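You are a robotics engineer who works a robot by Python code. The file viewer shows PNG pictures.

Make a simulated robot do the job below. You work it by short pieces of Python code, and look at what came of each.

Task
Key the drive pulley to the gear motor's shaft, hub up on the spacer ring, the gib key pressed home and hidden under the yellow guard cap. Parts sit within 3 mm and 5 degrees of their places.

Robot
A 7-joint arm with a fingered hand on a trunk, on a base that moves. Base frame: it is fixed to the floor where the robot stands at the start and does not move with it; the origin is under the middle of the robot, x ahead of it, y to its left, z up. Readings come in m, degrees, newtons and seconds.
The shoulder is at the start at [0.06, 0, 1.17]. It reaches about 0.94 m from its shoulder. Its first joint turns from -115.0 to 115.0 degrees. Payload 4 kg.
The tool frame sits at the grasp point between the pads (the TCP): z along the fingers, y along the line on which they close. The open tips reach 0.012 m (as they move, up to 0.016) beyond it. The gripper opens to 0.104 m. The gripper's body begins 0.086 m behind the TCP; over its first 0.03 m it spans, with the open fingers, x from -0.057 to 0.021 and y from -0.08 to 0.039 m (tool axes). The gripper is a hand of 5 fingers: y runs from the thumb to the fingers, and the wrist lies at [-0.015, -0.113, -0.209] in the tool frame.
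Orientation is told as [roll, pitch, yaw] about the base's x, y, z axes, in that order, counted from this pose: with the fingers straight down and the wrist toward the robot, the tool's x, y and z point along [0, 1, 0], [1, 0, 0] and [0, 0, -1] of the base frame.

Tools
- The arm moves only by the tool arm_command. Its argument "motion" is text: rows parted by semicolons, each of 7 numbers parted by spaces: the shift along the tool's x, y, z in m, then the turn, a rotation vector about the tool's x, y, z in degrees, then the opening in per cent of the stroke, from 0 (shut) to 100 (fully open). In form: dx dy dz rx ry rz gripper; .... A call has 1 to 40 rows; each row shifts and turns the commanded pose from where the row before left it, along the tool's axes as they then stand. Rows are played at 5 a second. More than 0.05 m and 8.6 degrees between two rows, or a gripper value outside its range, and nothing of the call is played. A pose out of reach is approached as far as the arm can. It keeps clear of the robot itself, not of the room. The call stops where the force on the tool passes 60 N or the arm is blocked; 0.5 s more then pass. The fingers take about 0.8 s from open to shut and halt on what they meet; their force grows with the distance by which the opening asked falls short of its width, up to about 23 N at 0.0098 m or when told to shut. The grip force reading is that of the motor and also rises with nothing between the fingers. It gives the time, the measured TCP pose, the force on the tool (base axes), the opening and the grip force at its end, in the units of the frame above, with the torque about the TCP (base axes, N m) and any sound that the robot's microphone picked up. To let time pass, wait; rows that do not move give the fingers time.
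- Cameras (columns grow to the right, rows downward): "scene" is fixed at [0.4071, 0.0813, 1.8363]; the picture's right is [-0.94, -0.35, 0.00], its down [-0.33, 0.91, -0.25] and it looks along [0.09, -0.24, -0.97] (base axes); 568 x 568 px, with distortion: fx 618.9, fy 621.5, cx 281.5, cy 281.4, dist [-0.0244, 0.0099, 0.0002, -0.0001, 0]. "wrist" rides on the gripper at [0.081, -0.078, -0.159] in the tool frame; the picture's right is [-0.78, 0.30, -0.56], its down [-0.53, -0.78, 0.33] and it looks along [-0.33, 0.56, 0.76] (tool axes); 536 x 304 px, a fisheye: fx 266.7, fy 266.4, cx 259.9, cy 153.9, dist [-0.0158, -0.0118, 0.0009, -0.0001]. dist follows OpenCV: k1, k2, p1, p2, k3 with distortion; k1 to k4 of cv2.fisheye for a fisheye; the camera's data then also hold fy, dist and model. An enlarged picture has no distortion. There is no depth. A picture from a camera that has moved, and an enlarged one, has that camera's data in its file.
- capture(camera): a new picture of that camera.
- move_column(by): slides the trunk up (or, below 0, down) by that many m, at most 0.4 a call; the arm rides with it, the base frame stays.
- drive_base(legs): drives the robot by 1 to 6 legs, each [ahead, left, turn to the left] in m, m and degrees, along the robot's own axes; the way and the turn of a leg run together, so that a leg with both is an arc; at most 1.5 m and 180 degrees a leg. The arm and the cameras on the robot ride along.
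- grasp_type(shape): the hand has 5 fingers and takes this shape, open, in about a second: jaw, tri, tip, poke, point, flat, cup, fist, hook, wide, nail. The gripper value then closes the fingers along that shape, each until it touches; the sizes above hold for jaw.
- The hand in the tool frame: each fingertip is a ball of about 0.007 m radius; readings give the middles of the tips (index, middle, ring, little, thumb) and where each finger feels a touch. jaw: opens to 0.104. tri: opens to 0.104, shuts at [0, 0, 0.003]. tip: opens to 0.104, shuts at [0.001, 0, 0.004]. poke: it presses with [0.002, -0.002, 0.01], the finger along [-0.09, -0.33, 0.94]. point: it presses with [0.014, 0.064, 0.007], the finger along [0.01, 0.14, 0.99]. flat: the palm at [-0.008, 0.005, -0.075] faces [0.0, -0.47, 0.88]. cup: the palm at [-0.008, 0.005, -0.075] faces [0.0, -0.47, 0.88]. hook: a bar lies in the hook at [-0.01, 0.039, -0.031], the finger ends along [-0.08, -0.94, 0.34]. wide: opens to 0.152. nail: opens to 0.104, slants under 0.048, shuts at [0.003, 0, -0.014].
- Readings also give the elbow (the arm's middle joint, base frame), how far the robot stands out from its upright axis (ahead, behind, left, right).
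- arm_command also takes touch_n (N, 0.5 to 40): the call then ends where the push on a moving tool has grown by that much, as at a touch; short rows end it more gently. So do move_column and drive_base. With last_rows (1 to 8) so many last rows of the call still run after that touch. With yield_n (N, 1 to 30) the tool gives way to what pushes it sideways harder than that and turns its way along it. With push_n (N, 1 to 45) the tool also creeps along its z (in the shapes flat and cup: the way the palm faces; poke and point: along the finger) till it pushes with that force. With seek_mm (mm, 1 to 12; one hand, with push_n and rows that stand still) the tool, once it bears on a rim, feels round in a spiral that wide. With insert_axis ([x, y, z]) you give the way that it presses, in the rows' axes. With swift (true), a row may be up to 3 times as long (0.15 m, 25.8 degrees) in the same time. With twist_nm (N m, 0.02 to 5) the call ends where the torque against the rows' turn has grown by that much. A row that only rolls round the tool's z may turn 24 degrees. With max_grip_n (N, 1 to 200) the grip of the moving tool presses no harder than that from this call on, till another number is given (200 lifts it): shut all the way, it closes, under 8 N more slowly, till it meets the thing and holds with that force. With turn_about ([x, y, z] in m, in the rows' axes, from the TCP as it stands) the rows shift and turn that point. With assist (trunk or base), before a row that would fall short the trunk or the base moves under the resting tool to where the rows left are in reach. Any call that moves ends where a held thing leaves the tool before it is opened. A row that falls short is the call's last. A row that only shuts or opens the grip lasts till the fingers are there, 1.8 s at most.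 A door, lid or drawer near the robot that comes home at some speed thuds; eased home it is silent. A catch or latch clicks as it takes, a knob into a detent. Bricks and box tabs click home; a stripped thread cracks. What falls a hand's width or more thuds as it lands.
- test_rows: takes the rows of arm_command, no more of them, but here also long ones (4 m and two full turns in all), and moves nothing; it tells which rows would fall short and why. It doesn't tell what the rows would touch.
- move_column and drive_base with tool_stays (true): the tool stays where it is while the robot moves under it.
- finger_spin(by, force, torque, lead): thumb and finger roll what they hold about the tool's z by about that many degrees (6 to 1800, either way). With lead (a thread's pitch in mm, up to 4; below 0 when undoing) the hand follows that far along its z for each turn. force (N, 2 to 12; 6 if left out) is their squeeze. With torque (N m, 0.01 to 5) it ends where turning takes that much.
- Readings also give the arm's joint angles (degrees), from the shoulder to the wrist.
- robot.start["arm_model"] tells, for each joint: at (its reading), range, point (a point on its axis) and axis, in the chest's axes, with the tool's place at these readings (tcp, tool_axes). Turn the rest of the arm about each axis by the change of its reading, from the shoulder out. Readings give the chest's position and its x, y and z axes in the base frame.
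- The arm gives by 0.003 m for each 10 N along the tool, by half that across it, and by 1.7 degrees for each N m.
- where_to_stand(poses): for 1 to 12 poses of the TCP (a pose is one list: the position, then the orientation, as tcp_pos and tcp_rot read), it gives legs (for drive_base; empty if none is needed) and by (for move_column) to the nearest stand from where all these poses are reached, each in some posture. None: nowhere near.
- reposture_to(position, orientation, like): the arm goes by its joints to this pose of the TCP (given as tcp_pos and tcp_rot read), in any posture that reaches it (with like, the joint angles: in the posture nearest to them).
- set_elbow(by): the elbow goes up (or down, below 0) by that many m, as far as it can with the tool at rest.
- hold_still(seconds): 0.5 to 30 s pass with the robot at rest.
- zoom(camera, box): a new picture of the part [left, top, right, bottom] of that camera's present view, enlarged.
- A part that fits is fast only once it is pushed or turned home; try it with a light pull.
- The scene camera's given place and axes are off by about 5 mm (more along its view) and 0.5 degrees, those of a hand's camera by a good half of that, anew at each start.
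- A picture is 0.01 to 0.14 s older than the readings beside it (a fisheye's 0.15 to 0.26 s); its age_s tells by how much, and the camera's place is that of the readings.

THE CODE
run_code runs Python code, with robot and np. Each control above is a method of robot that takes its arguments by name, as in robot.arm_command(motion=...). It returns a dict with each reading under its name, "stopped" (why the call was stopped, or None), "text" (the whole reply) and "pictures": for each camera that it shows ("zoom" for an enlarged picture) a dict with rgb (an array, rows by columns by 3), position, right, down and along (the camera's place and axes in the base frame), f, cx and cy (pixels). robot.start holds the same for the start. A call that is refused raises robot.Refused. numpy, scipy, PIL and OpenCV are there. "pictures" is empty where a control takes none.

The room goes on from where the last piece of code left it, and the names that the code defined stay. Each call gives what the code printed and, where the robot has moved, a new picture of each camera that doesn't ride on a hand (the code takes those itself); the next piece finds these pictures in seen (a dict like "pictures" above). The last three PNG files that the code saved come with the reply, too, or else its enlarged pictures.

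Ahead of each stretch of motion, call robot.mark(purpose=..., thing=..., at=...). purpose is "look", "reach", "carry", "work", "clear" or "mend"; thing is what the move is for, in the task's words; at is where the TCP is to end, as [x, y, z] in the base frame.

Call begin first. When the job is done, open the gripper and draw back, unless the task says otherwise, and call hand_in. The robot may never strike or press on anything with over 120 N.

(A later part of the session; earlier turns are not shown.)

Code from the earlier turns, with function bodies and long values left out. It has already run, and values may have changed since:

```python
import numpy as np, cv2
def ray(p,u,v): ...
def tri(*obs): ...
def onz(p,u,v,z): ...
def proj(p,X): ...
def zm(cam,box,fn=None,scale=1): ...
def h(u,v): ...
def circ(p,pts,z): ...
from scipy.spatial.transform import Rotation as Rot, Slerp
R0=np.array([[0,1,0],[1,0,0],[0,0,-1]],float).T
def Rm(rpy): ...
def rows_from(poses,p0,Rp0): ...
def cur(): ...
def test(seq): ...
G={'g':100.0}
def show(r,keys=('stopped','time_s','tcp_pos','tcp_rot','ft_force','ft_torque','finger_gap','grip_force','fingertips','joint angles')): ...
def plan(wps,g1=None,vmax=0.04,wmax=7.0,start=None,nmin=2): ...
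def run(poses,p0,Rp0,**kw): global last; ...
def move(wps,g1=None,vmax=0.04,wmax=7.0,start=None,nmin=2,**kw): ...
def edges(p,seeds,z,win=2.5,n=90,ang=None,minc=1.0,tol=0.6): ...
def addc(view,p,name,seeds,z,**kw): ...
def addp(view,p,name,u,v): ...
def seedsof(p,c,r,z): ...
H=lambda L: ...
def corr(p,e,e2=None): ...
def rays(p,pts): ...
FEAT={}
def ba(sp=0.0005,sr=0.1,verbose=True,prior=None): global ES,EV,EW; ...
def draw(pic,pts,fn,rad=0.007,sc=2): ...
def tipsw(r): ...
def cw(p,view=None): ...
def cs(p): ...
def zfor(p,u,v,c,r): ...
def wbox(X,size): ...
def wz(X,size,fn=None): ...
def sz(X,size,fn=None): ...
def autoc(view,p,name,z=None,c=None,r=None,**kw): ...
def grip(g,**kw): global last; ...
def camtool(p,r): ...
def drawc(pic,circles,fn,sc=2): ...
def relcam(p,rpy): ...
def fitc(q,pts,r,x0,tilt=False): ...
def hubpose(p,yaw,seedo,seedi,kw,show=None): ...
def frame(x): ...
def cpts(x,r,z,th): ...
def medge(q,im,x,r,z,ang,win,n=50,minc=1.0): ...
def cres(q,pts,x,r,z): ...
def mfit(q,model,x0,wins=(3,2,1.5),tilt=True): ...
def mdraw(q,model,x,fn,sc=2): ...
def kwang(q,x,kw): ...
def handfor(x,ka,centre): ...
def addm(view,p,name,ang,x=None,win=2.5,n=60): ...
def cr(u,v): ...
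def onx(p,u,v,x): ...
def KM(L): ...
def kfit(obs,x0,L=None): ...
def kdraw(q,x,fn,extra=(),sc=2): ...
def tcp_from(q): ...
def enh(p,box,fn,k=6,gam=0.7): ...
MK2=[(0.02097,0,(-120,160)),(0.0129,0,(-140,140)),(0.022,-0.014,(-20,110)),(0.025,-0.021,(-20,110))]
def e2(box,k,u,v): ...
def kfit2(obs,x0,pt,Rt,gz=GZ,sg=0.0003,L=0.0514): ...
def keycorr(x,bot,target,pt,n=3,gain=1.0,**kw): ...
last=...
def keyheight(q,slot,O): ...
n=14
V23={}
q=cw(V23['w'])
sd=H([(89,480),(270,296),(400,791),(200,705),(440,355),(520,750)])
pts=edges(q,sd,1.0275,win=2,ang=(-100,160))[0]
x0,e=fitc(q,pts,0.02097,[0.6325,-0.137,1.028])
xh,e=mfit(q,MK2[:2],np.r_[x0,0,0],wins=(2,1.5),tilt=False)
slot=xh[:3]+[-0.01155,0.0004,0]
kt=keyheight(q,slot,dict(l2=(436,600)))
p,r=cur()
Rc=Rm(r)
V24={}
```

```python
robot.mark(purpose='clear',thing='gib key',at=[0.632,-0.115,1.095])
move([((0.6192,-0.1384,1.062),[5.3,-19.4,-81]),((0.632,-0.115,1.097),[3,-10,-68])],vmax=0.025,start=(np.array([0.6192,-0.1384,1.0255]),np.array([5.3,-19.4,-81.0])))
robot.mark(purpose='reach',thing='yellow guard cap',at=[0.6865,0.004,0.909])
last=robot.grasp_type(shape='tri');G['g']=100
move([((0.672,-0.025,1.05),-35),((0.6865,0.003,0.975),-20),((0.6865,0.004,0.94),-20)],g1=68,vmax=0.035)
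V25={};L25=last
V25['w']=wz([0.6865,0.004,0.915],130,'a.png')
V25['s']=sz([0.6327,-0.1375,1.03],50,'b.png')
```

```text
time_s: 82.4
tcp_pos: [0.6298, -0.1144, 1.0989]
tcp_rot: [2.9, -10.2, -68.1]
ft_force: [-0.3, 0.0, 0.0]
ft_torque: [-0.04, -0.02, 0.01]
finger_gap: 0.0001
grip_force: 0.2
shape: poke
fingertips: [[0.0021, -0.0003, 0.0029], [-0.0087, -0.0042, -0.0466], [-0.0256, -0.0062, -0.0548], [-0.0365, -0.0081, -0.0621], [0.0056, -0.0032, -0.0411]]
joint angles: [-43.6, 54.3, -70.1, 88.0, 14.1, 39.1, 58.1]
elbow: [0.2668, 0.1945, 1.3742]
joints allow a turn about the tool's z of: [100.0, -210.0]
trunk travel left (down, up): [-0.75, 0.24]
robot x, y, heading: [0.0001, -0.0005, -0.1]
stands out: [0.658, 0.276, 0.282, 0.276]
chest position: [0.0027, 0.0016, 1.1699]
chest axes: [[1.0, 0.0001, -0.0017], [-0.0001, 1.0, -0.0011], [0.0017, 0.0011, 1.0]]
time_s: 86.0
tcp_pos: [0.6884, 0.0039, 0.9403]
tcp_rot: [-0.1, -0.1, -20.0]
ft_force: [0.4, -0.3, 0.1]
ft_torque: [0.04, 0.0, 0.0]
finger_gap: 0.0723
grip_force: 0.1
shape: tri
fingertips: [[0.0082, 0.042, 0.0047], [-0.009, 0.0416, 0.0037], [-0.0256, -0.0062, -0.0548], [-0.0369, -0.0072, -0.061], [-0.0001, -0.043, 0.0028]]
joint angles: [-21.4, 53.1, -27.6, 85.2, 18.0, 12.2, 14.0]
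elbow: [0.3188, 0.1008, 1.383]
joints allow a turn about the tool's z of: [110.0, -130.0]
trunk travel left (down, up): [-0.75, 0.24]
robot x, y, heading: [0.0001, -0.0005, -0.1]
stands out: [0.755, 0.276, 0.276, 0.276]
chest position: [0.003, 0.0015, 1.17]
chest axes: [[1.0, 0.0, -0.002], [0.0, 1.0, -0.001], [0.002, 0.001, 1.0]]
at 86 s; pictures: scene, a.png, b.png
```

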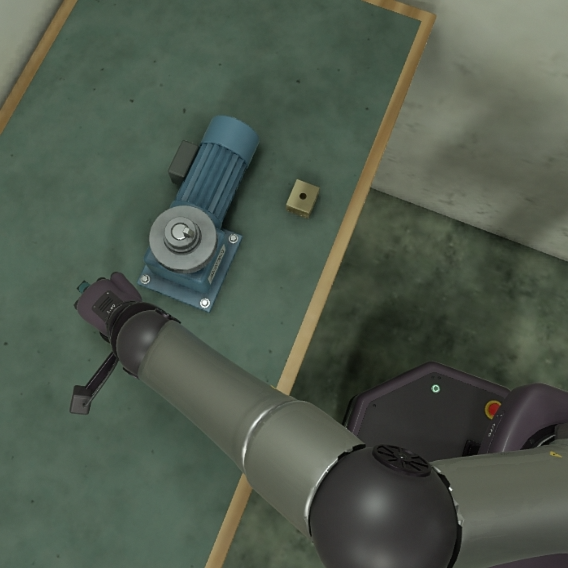

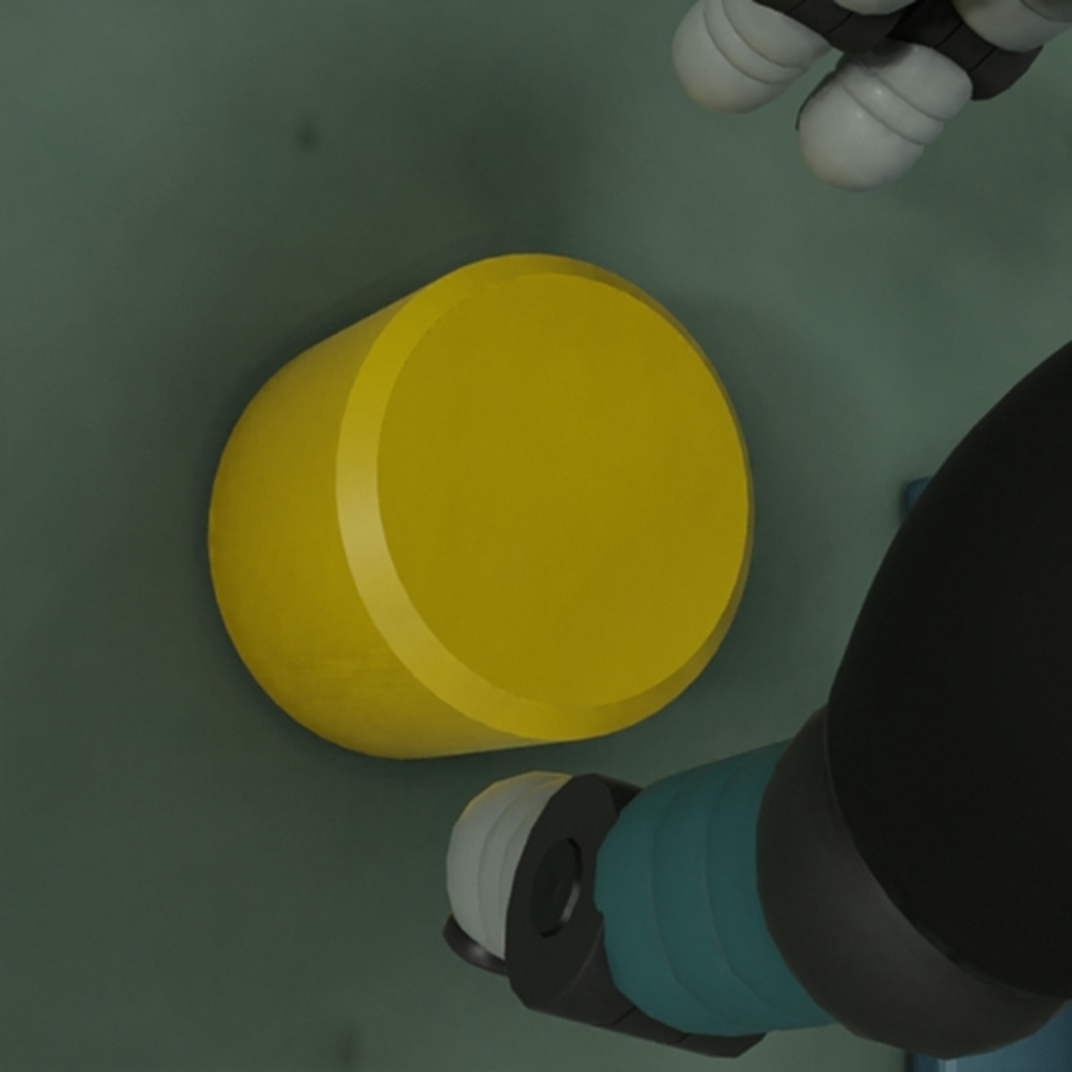

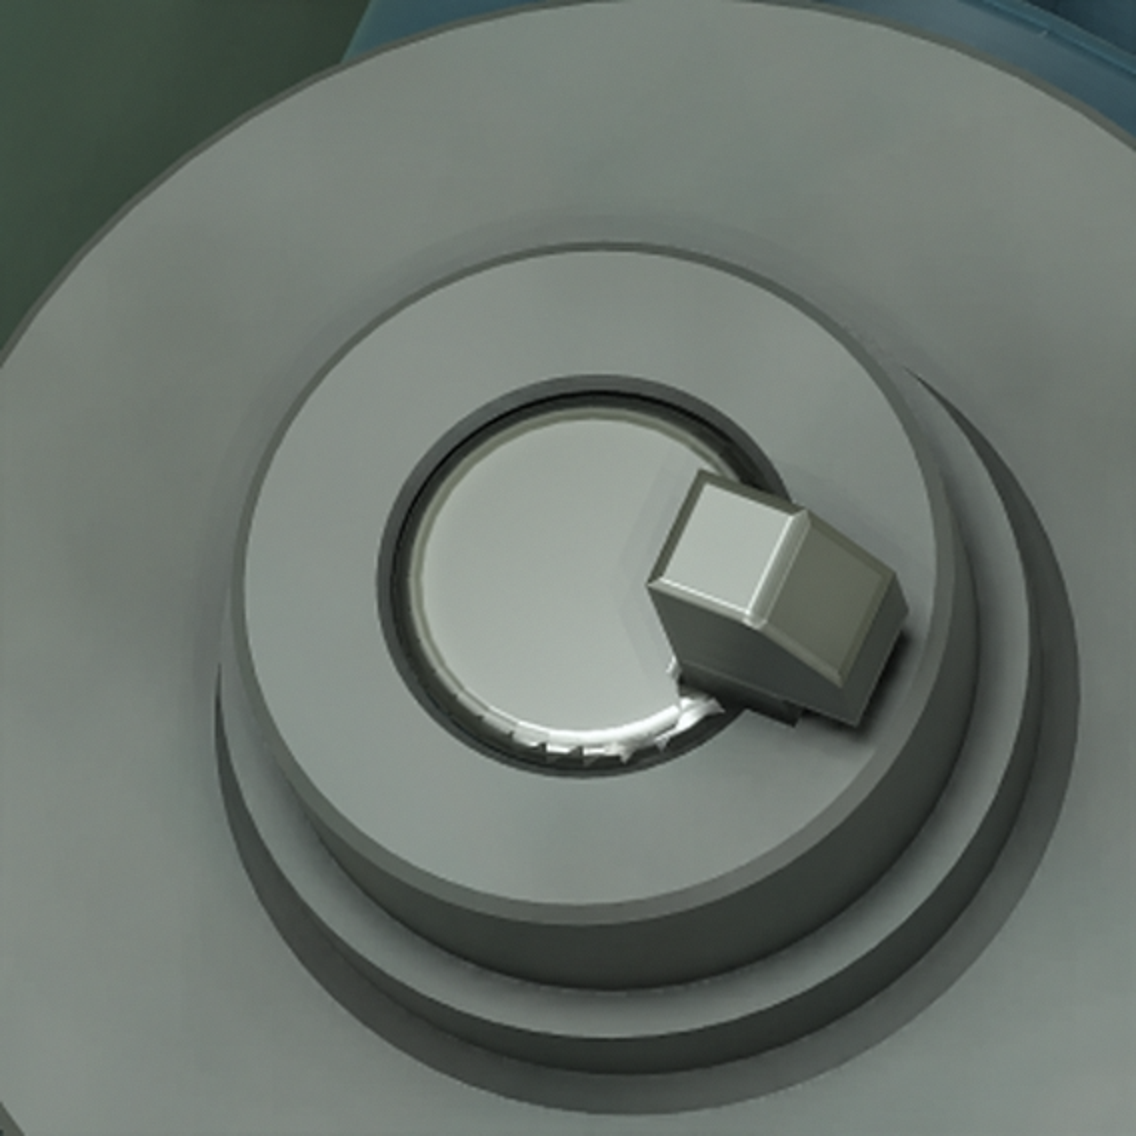

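```python
q=relcam(V25['w'],[0,0,0])
pts=edges(q,H([(377,480),(540,273),(748,510),(590,707),(450,655),(680,330)]),-0.02,win=2)[0]
x0,e=fitc(q,pts,0.0225,[0,0,-0.02]);print(x0,e)
CM=[(0.0225,0,(-150,200)),(0.0255,-0.003,(50,200)),(0.0255,-0.038,(75,195))]
xc,e=mfit(q,CM,np.r_[x0,0,0],wins=(3,2,1.5),tilt=False);print(xc[:3],e)
dx,dy,dz=xc[1]+0.0017,xc[0]+0.0008,-xc[2]+0.012;print(dx,dy,dz)
assert abs(dx)<0.005 and abs(dy)<0.005 and 0.027<dz<0.037
last=robot.arm_command(motion='%.4f %.4f 0.008 0 0 0 68; %.4f %.4f 0.012 0 0 0 66; 0 0 %.4f 0 0 0 64; 0 0 0.004 0 0 0 62'%(dx*.6,dy*.6,dx*.4,dy*.4,dz-0.024));print(last['tcp_pos'],last['ft_force'])
grip(0,max_grip_n=14)
V26={};BOXC=[190,120,335,265]
V26['held']=zm('wrist',BOXC,'a.png',2)
```

```text
[-0.0021 -0.0013 -0.0226] 0.05243910621003627
[-0.0022 -0.0012 -0.0223] [(49, -0.03), (47, -0.02), (50, 0.02)]
0.0005231694004360528 -0.0014408956785879807 0.034322676028293156
[0.6875, 0.0056, 0.9057] [-0.3, -0.2, 0.4]
time_s: 88.8
tcp_pos: [0.6873, 0.0054, 0.9056]
tcp_rot: [-0.1, -0.1, -20.0]
ft_force: [-0.4, -0.7, -0.3]
mean force: [0.06, 0.04, 0.25]
ft_torque: [-0.01, 0.03, 0.02]
finger_gap: 0.0436
grip_force: 14.3
shape: tri
fingertips: [[0.0086, 0.0282, 0.0039], [-0.0087, 0.0281, 0.0045], [-0.0253, -0.0068, -0.0577], [-0.0355, -0.0073, -0.0646], [-0.0003, -0.0317, 0.003]]
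touch: [[0.0076, 0.0225, 0.0044], [-0.0082, 0.0227, 0.0041], -, -, [0.0006, -0.0258, 0.0034]]
joint angles: [-20.6, 56.9, -25.9, 85.0, 18.6, 8.5, 14.4]
elbow: [0.3325, 0.1032, 1.363]
joints allow a turn about the tool's z of: [110.0, -130.0]
trunk travel left (down, up): [-0.75, 0.24]
robot x, y, heading: [0.0001, -0.0005, -0.1]
stands out: [0.746, 0.276, 0.276, 0.276]
chest position: [0.0031, 0.0015, 1.1699]
chest axes: [[1.0, 0.0, -0.002], [0.0, 1.0, -0.001], [0.002, 0.001, 1.0]]
at 89 s; pictures: scene, a.png
```

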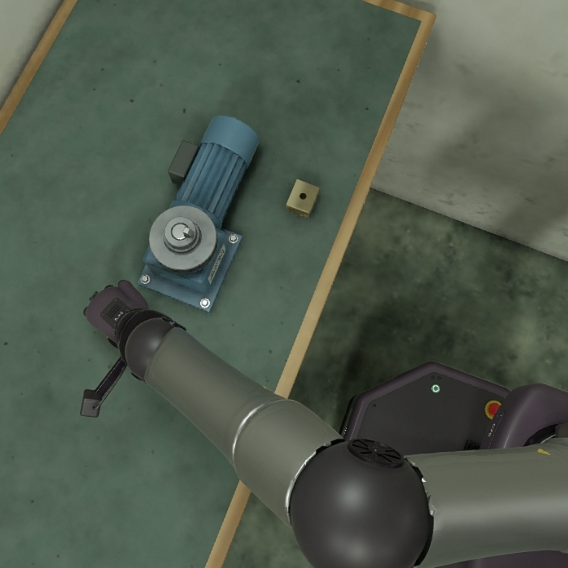

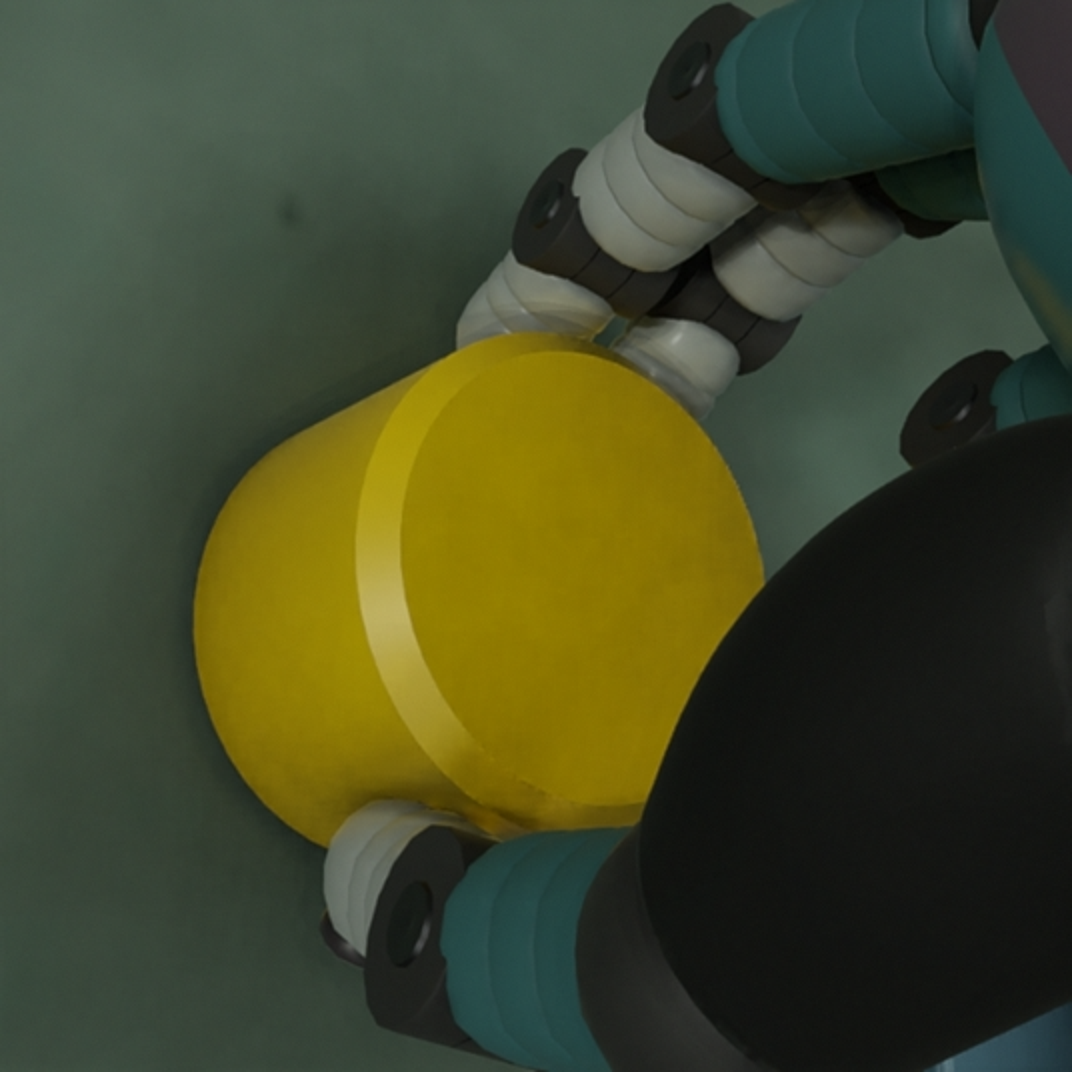

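```python
robot.mark(purpose='carry',thing='yellow guard cap',at=[0.634,-0.136,1.04])
move([((0.6865,0.003,0.95),-20),((0.668,-0.045,1.06),-20),((0.645,-0.108,1.085),-20),((0.634,-0.136,1.078),-20)],vmax=0.028)
V27={};L27=last
V27['held']=zm('wrist',BOXC,'a.png',2)
V27['w']=wz([0.6327,-0.1375,1.03],150,'b.png')
V27['s']=sz([0.6327,-0.1375,1.04],90,'c.png')
```

```text
time_s: 91.8
tcp_pos: [0.6337, -0.1378, 1.0762]
tcp_rot: [0.2, 0.3, -20.0]
ft_force: [0.8, -0.4, -0.2]
ft_torque: [0.0, 0.0, -0.02]
finger_gap: 0.0432
grip_force: 14.1
shape: tri
fingertips: [[0.0086, 0.0271, 0.0041], [-0.0091, 0.0269, 0.0042], [-0.0254, -0.0042, -0.0666], [-0.0365, -0.0056, -0.0715], [0.0015, -0.0321, 0.0031]]
touch: [[0.0081, 0.0225, 0.0031], [-0.0074, 0.0228, 0.0048], -, -, [-0.0004, -0.0276, 0.0028]]
joint angles: [-1.7, 31.9, -21.4, 91.5, 18.9, 22.4, -8.2]
elbow: [0.2437, 0.0047, 1.4664]
joints allow a turn about the tool's z of: [130.0, -130.0]
trunk travel left (down, up): [-0.75, 0.24]
robot x, y, heading: [0.0001, -0.0005, -0.1]
stands out: [0.693, 0.276, 0.276, 0.276]
chest position: [0.0034, 0.0, 1.1689]
chest axes: [[1.0, 0.0, -0.0016], [0.0, 1.0, -0.0003], [0.0016, 0.0003, 1.0]]
at 92 s; pictures: scene, a.png, b.png, c.png
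```

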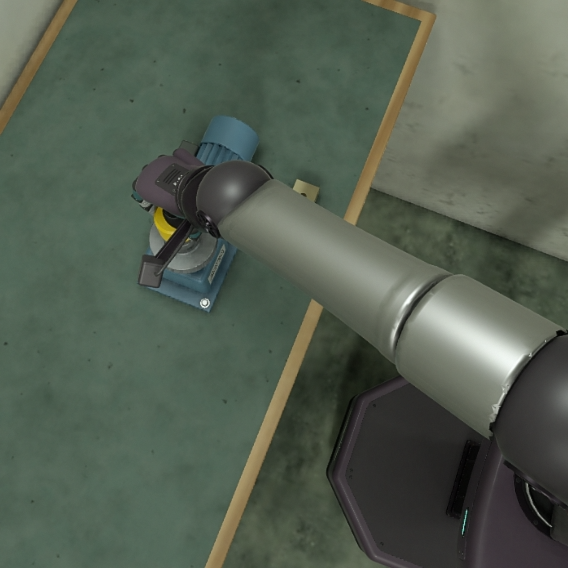

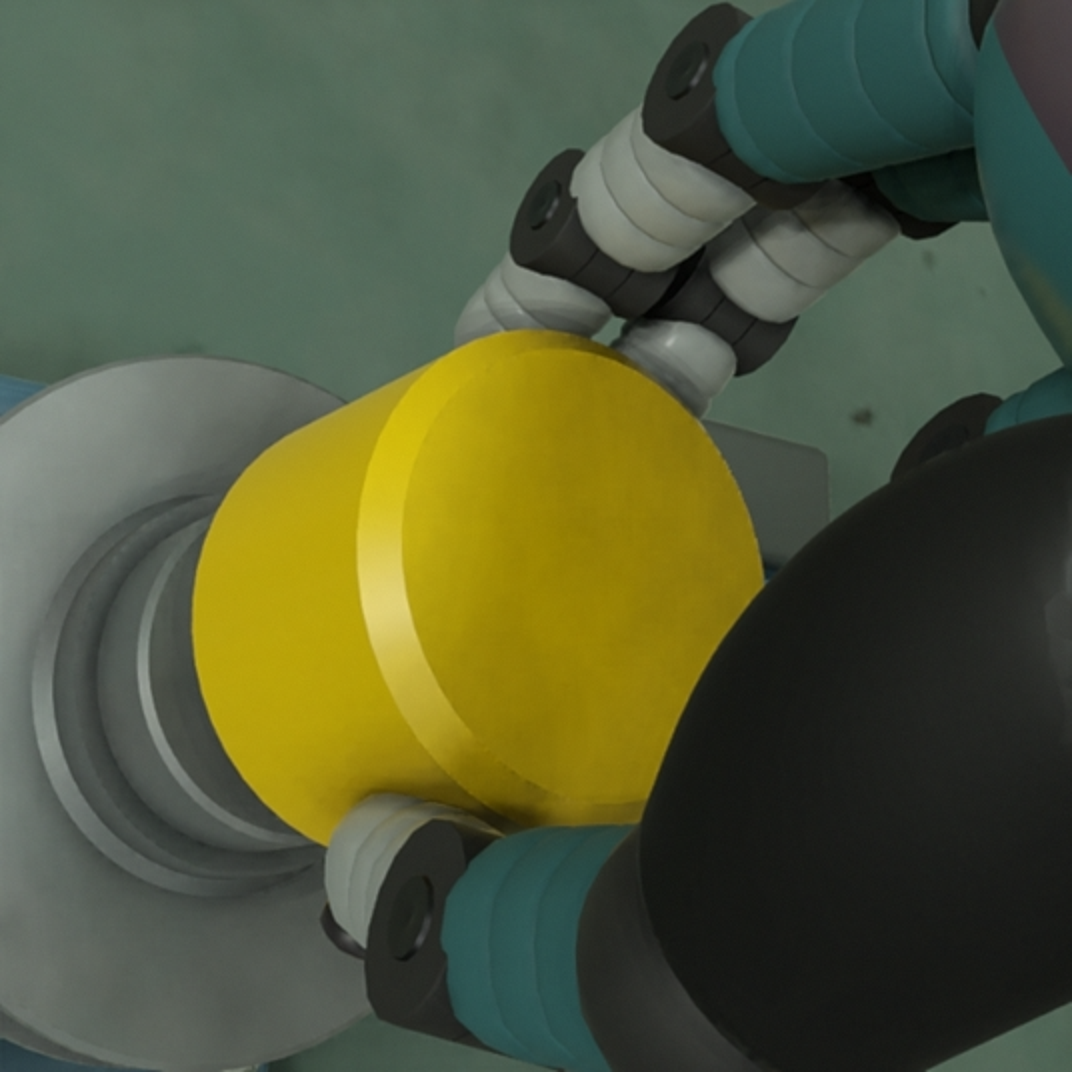

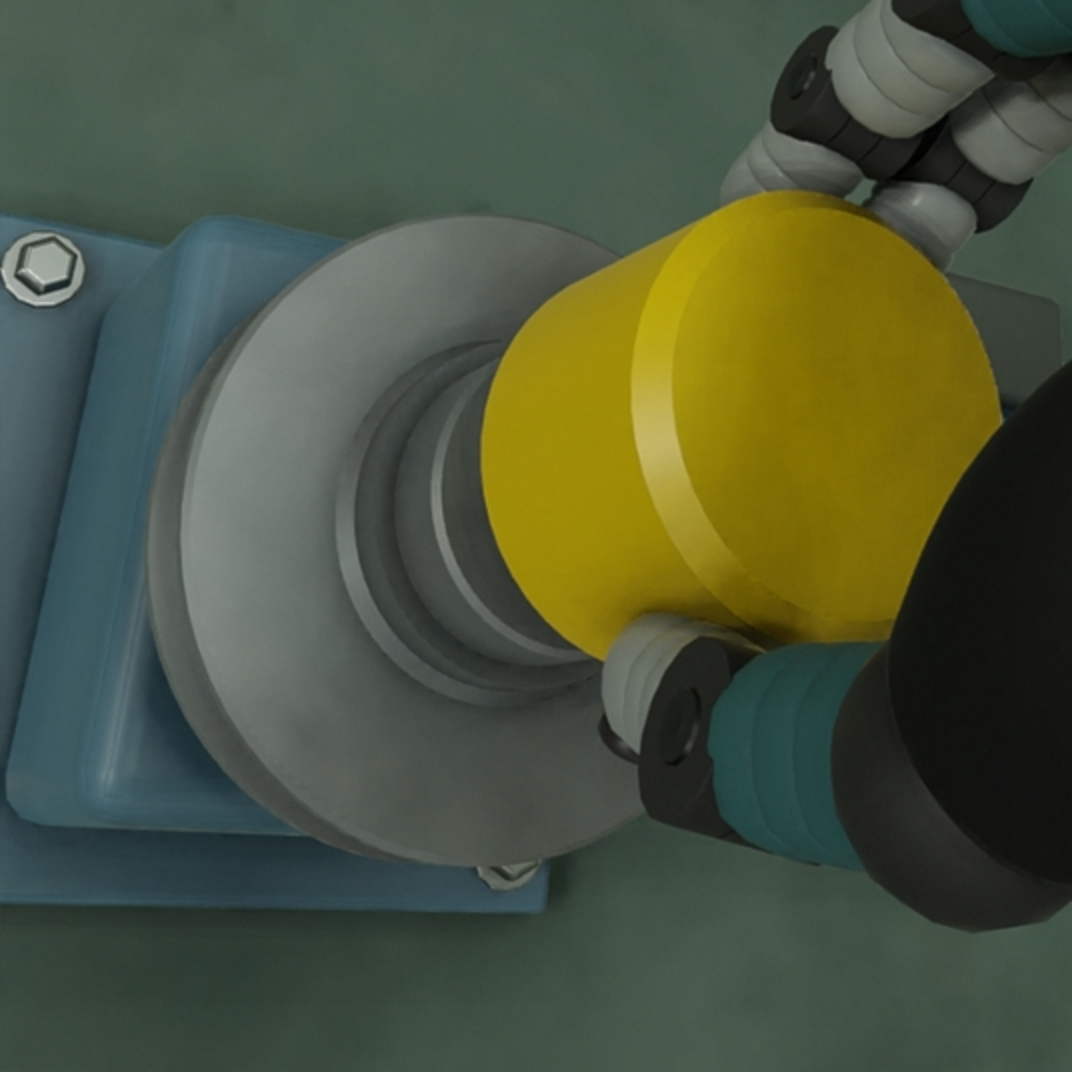

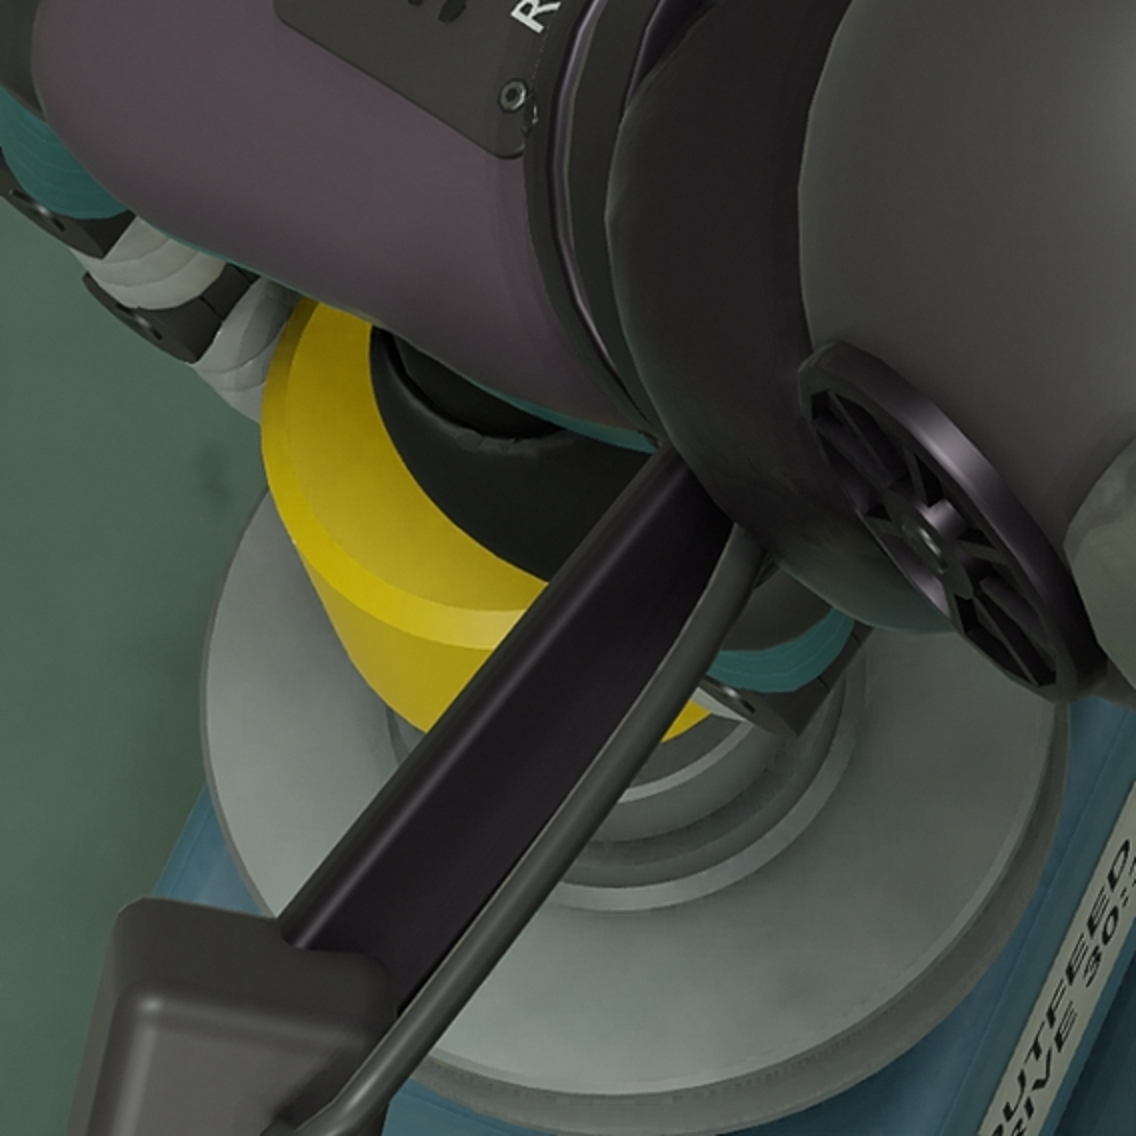

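```python
q=cw(V27['w']);ptc,Rtc=tcp_from(q)
sd=H([(443,490),(480,585),(540,638),(460,410),(585,651)])
pts=np.array(sd);x0,e=fitc(q,pts,0.02097,[0.6325,-0.137,1.028]);print(x0,e)
PM3=[(0.02097,0,(50,180)),(0.025,-0.021,(30,190)),(0.047,-0.023,(50,200))]
# start from the rim, whose size fixes the distance best
rim=np.array(H([(192,510),(290,740),(450,858),(250,330),(350,250),(220,640)]))
xr,e=fitc(q,rim,0.047,[0.6325,-0.137,1.005]);print('rim',xr+[0,0,0.023],e)
xh,e=mfit(q,PM3,np.r_[x0,0,0],wins=(3,2,1.5),tilt=False);print('hub',xh[:3],e)
CM2=[(0.0225,0,(40,160)),(0.0225,0,(-95,-20)),(0.0255,-0.003,(30,150)),(0.0255,-0.038,(55,160))]
xc0=np.r_[ptc+Rtc@[-0.0015,-0.001,-0.012],0,0]
xc,e=mfit(q,CM2,xc0,wins=(6,4,2,1.5));print('cap',xc[:3],np.degrees(xc[3:]),e,'tool',Rtc.T@(xc[:3]-ptc))
cb=xc[:3]-0.038*frame(xc)[:,2];print('cap bottom - hub top',cb-xh[:3])
q0=relcam(V26['held'],[0,0,-20]);x00,e=mfit(q0,CM2,np.r_[Rm([0,0,-20])@[-0.0015,-0.001,-0.012],0,0],wins=(6,4,2,1.5));print('on table',Rm([0,0,-20]).T@x00[:3],np.degrees(x00[3:]),e)
mdraw(q,PM3,xh,'a.png');mdraw(q,CM2,xc,'b.png')
mdraw(cs(V27['s']),[(0.0225,0,(0,130)),(0.0255,-0.003,(0,130)),(0.0255,-0.038,(30,200))],xc+np.r_[np.array([0.6327,-0.1378,1.0277])-xh[:3],0,0],'c.png')
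```

```text
[ 0.6304 -0.1344  1.0412] 0.1781243727144365
rim [ 0.6325 -0.1397  1.0306] 1.0156115508658272
hub [ 0.6305 -0.1362  1.0359] [(44, 0.11), (30, -0.09), (36, 0.03)]
cap [ 0.6315 -0.1391  1.0908] [1.593 0.018] [(48, -0.02), (46, -0.01), (48, 0.01), (50, 0.0)] tool [-0.0014 -0.0014 -0.0153]
cap bottom - hub top [ 0.0009 -0.0019  0.0169]
on table [-0.0016 -0.0013 -0.0147] [ 0.9548 -0.0752] [(49, 0.0), (46, -0.0), (48, 0.01), (50, 0.0)]
at 92 s; pictures: a.png, b.png, c.png
```

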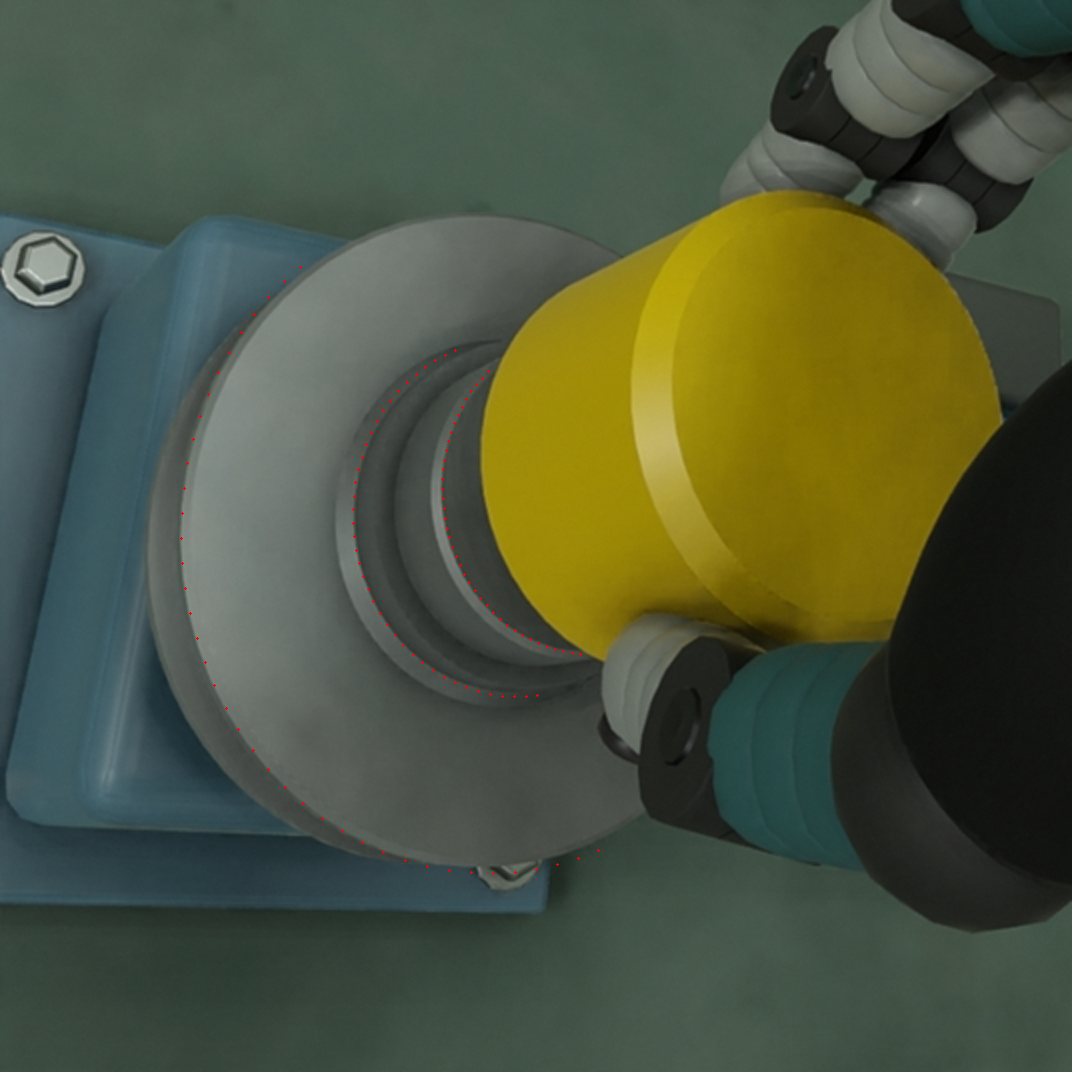

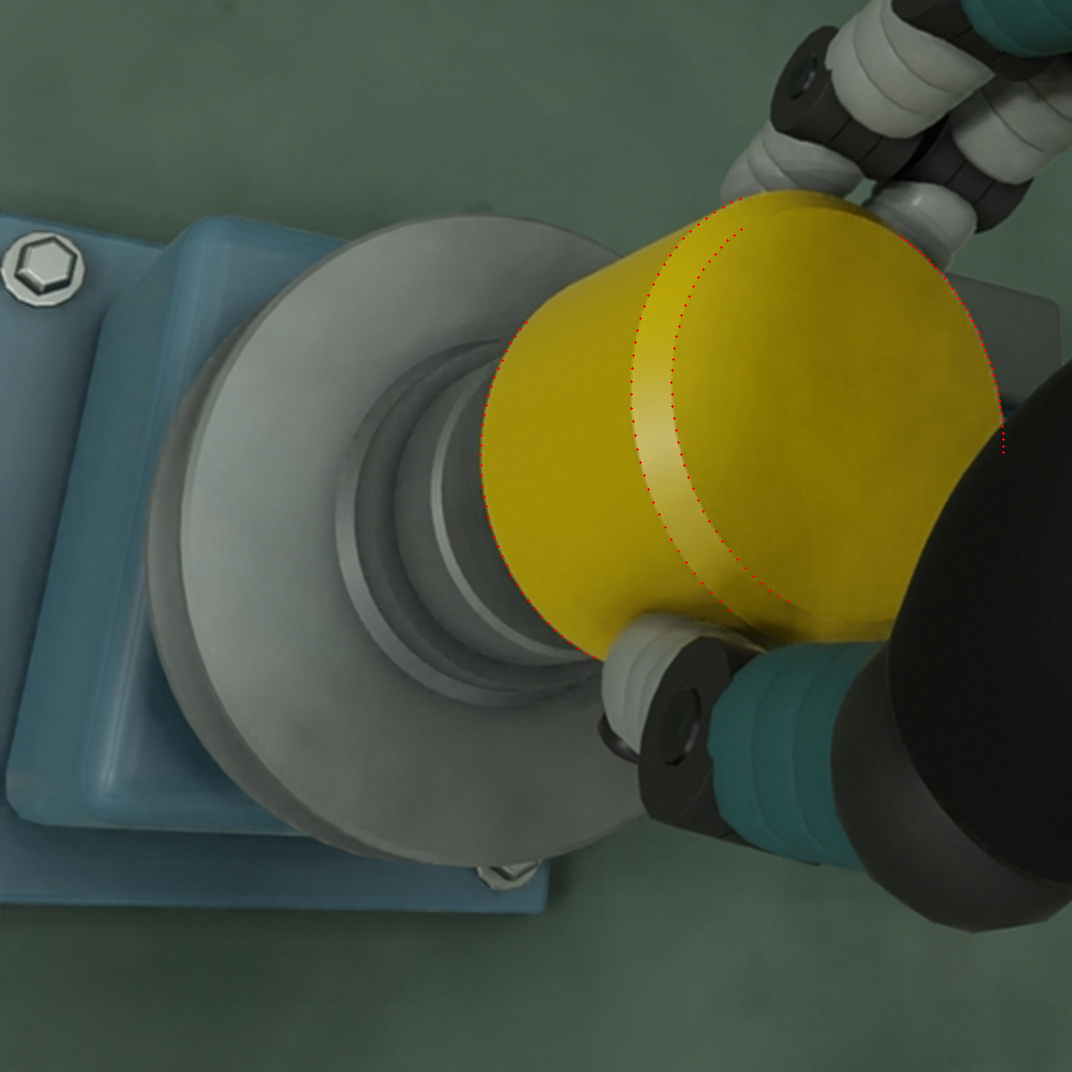

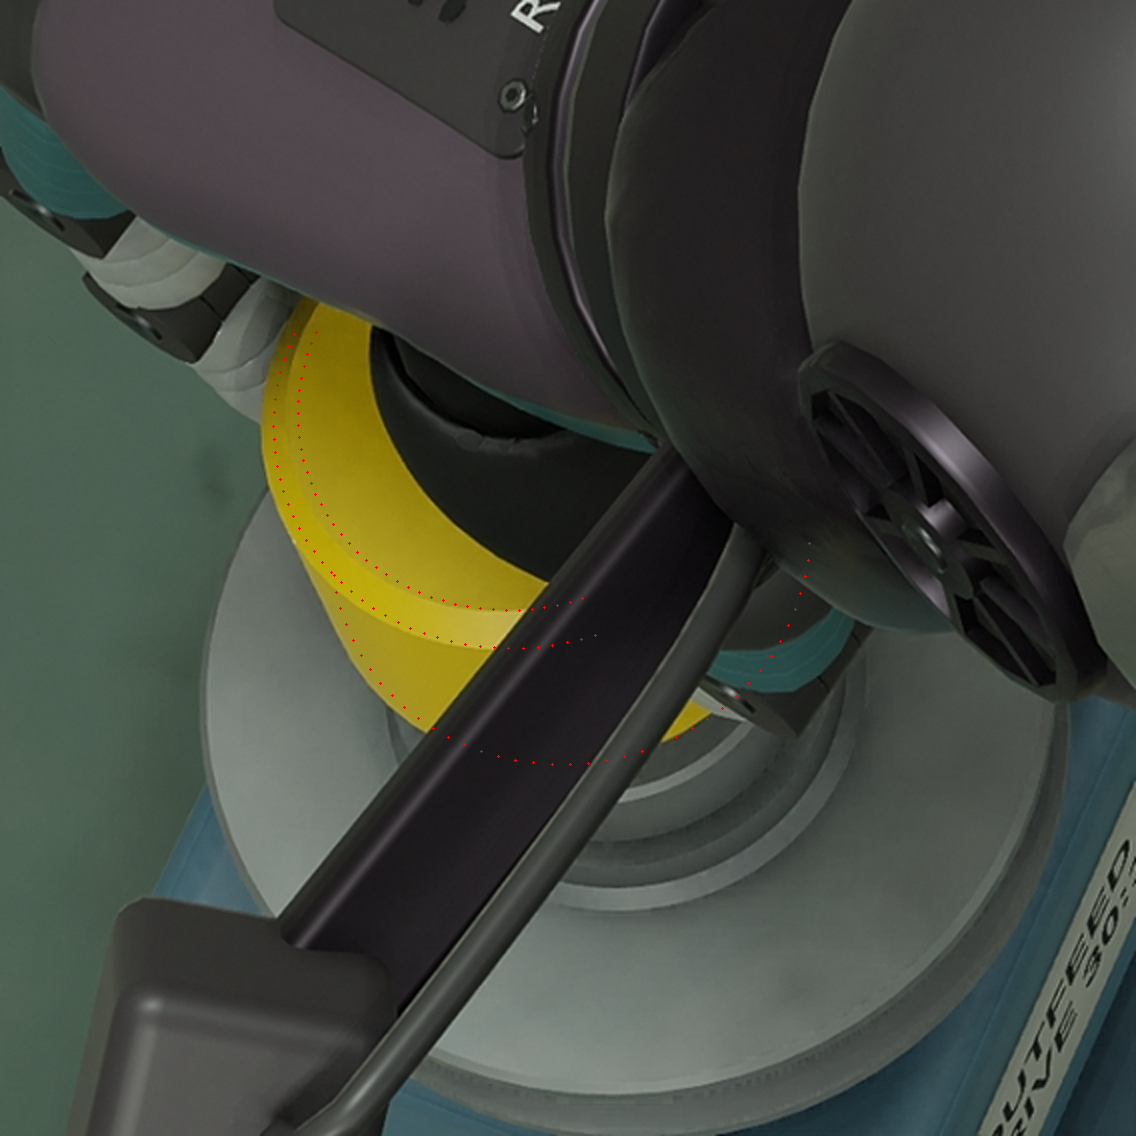

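```python
PM4=[(0.02097,0,(60,170)),(0.025,-0.021,(30,190)),(0.0469,-0.023,(60,200)),(0.048,-0.024,(-25,15))]
xh,e=mfit(q,PM4,np.array([0.6327,-0.139,1.028,0,0]),wins=(4,3,2,1.5),tilt=False);print('hub',xh[:3],e)
CM3=[(0.0225,0,(30,190)),(0.0225,0,(-15,20)),(0.0255,-0.003,(0,150)),(0.0255,-0.038,(55,160))]
x00,e=mfit(q0,CM3,x00,wins=(3,2,1.5));print('on table',Rm([0,0,-20]).T@x00[:3],np.degrees(x00[3:]),e)
x01,e=mfit(q0,CM3,np.r_[x00[:3],0,0],wins=(3,2,1.5),tilt=False);print('on table, level',Rm([0,0,-20]).T@x01[:3],e)
q1=relcam(V27['held'],[0,0,-20]);x02,e=mfit(q1,CM3,x00,wins=(3,2,1.5));print('now',Rm([0,0,-20]).T@x02[:3],np.degrees(x02[3:]),e)
xc,e=mfit(q,CM3,xc,wins=(3,2,1.5));print('cap',xc[:3],np.degrees(xc[3:]),e)
cb=xc[:3]-0.038*frame(xc)[:,2];print('cap bottom - hub top',cb-xh[:3], 'hand rpy',Rot.from_matrix(Rtc@R0.T).as_euler('xyz',degrees=True))
mdraw(q,PM4,xh,'a.png')
mdraw(cs(V27['s']),[(0.0225,0,(0,130)),(0.0255,-0.003,(0,130)),(0.0255,-0.038,(30,200))],xc+np.r_[np.array([0.6327,-0.1378,1.0277])-xh[:3],0,0],'c.png')
```

```text
hub [ 0.6318 -0.1394  1.0273] [(50, -0.05), (50, 0.11), (41, -0.03), (11, -0.39)]
on table [-0.0016 -0.0013 -0.0147] [ 0.9683 -0.1306] [(49, -0.0), (50, 0.0), (49, 0.0), (50, 0.0)]
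on table, level [-0.0017 -0.0013 -0.0147] [(49, -0.02), (50, -0.02), (48, 0.02), (8, 0.28)]
now [-0.0015 -0.0012 -0.0148] [ 1.4856 -0.1095] [(48, 0.0), (50, -0.0), (49, -0.0), (50, -0.0)]
cap [ 0.6315 -0.1392  1.0906] [1.627  0.0339] [(48, -0.01), (50, 0.0), (49, -0.0), (50, 0.0)]
cap bottom - hub top [-0.0003  0.0013  0.0253] hand rpy [  0.1205   0.1729 -20.009 ]
at 92 s; pictures: a.png, c.png
```

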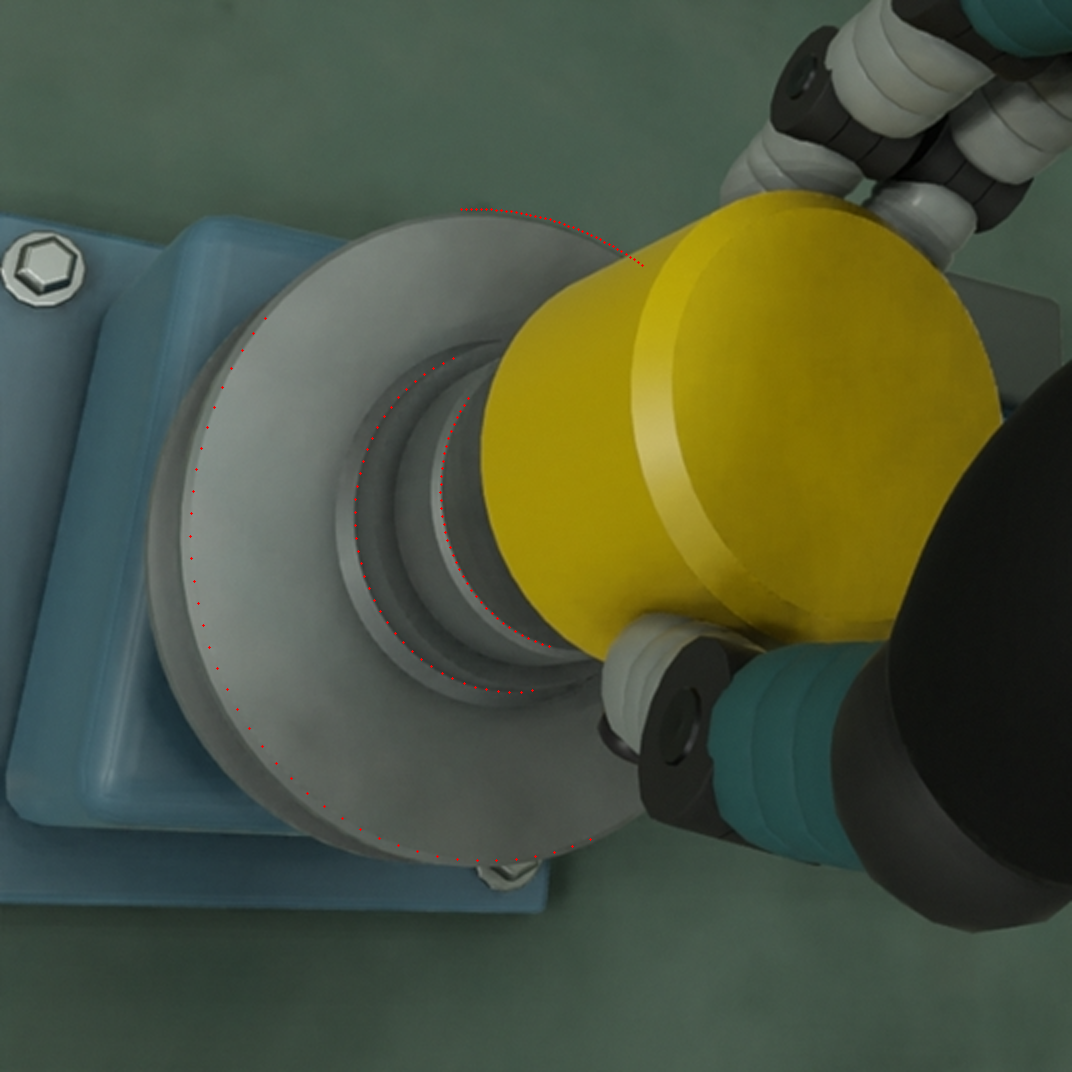

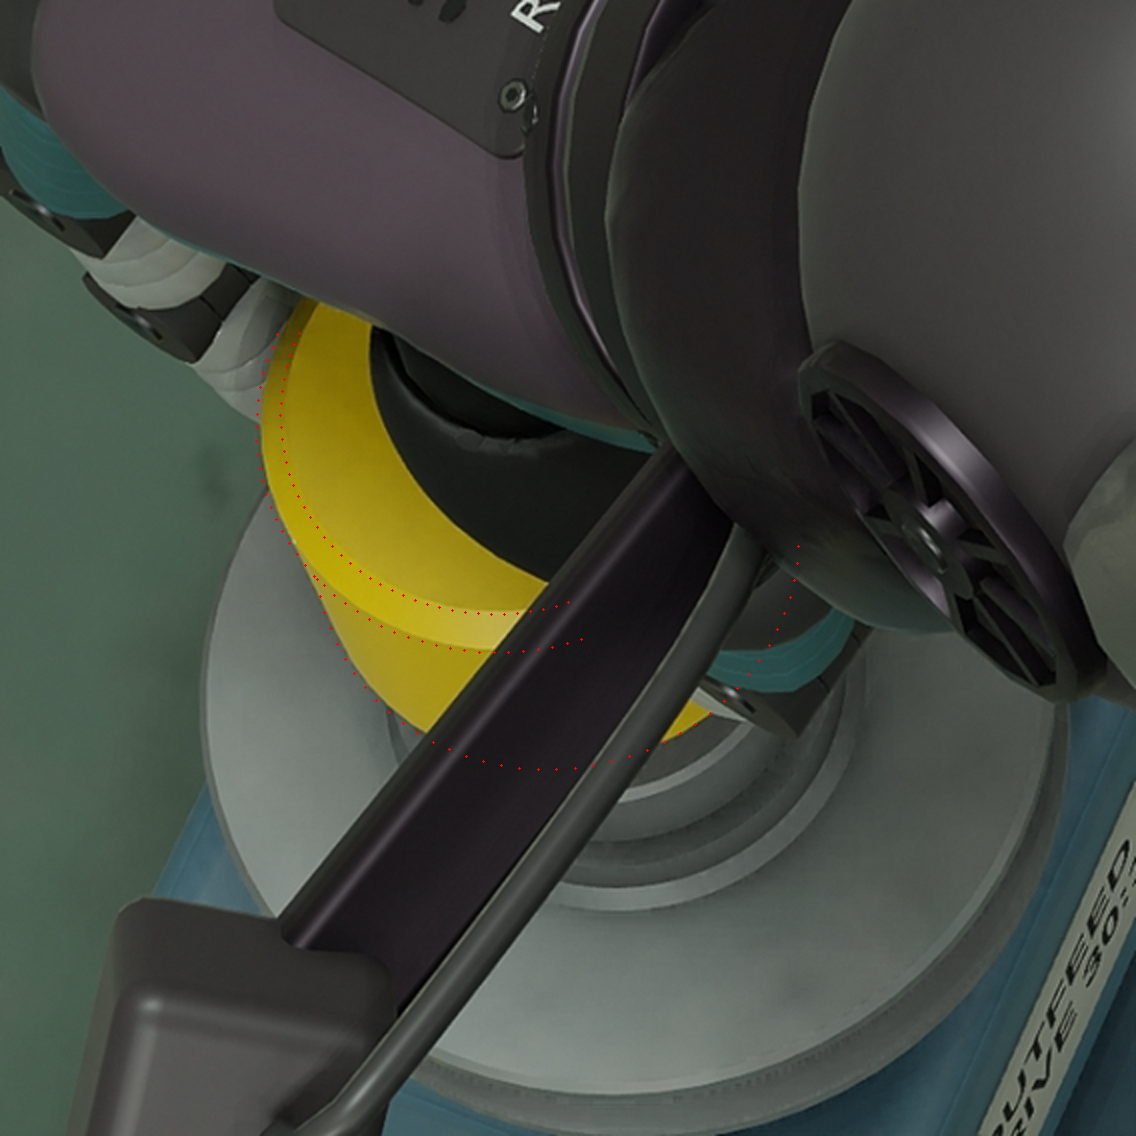

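```python
p,r=cur();Rc=Rm(r)
d=np.array([0.0002,-0.0003,0]);dR=Rot.from_rotvec([-0.6,0,0],degrees=True).as_matrix()
zs=[-0.003,-0.008,-0.013,-0.018,-0.022,-0.025,-0.028,-0.031,-0.034,-0.037,-0.040]
run([(p+d+[0,0,z],dR@Rc,0) for z in zs],p,Rc,touch_n=6)
V28={};L28=last
V28['w']=zm('wrist',BOXC,'a.png',2)
```

```text
time_s: 94.4
tcp_pos: [0.6332, -0.1371, 1.0371]
tcp_rot: [-0.1, 0.0, -20.0]
ft_force: [0.3, 0.0, -0.9]
ft_torque: [0.0, -0.02, 0.02]
finger_gap: 0.0431
grip_force: 13.8
shape: tri
fingertips: [[0.0086, 0.0271, 0.0041], [-0.0091, 0.0269, 0.0042], [-0.0254, -0.0042, -0.0666], [-0.0365, -0.0056, -0.0715], [0.0015, -0.0321, 0.0031]]
touch: [[0.008, 0.0238, 0.004], [-0.0069, 0.0228, 0.0042], -, -, [0.0001, -0.027, 0.0029]]
joint angles: [0.2, 35.3, -18.6, 93.3, 20.1, 16.6, -9.5]
elbow: [0.2623, -0.0006, 1.4542]
joints allow a turn about the tool's z of: [130.0, -140.0]
trunk travel left (down, up): [-0.75, 0.24]
robot x, y, heading: [0.0001, -0.0005, -0.1]
stands out: [0.693, 0.276, 0.276, 0.276]
chest position: [0.0035, 0.0, 1.1689]
chest axes: [[1.0, 0.0, -0.0017], [0.0, 1.0, -0.0003], [0.0017, 0.0003, 1.0]]
at 94 s; pictures: scene, a.png
```

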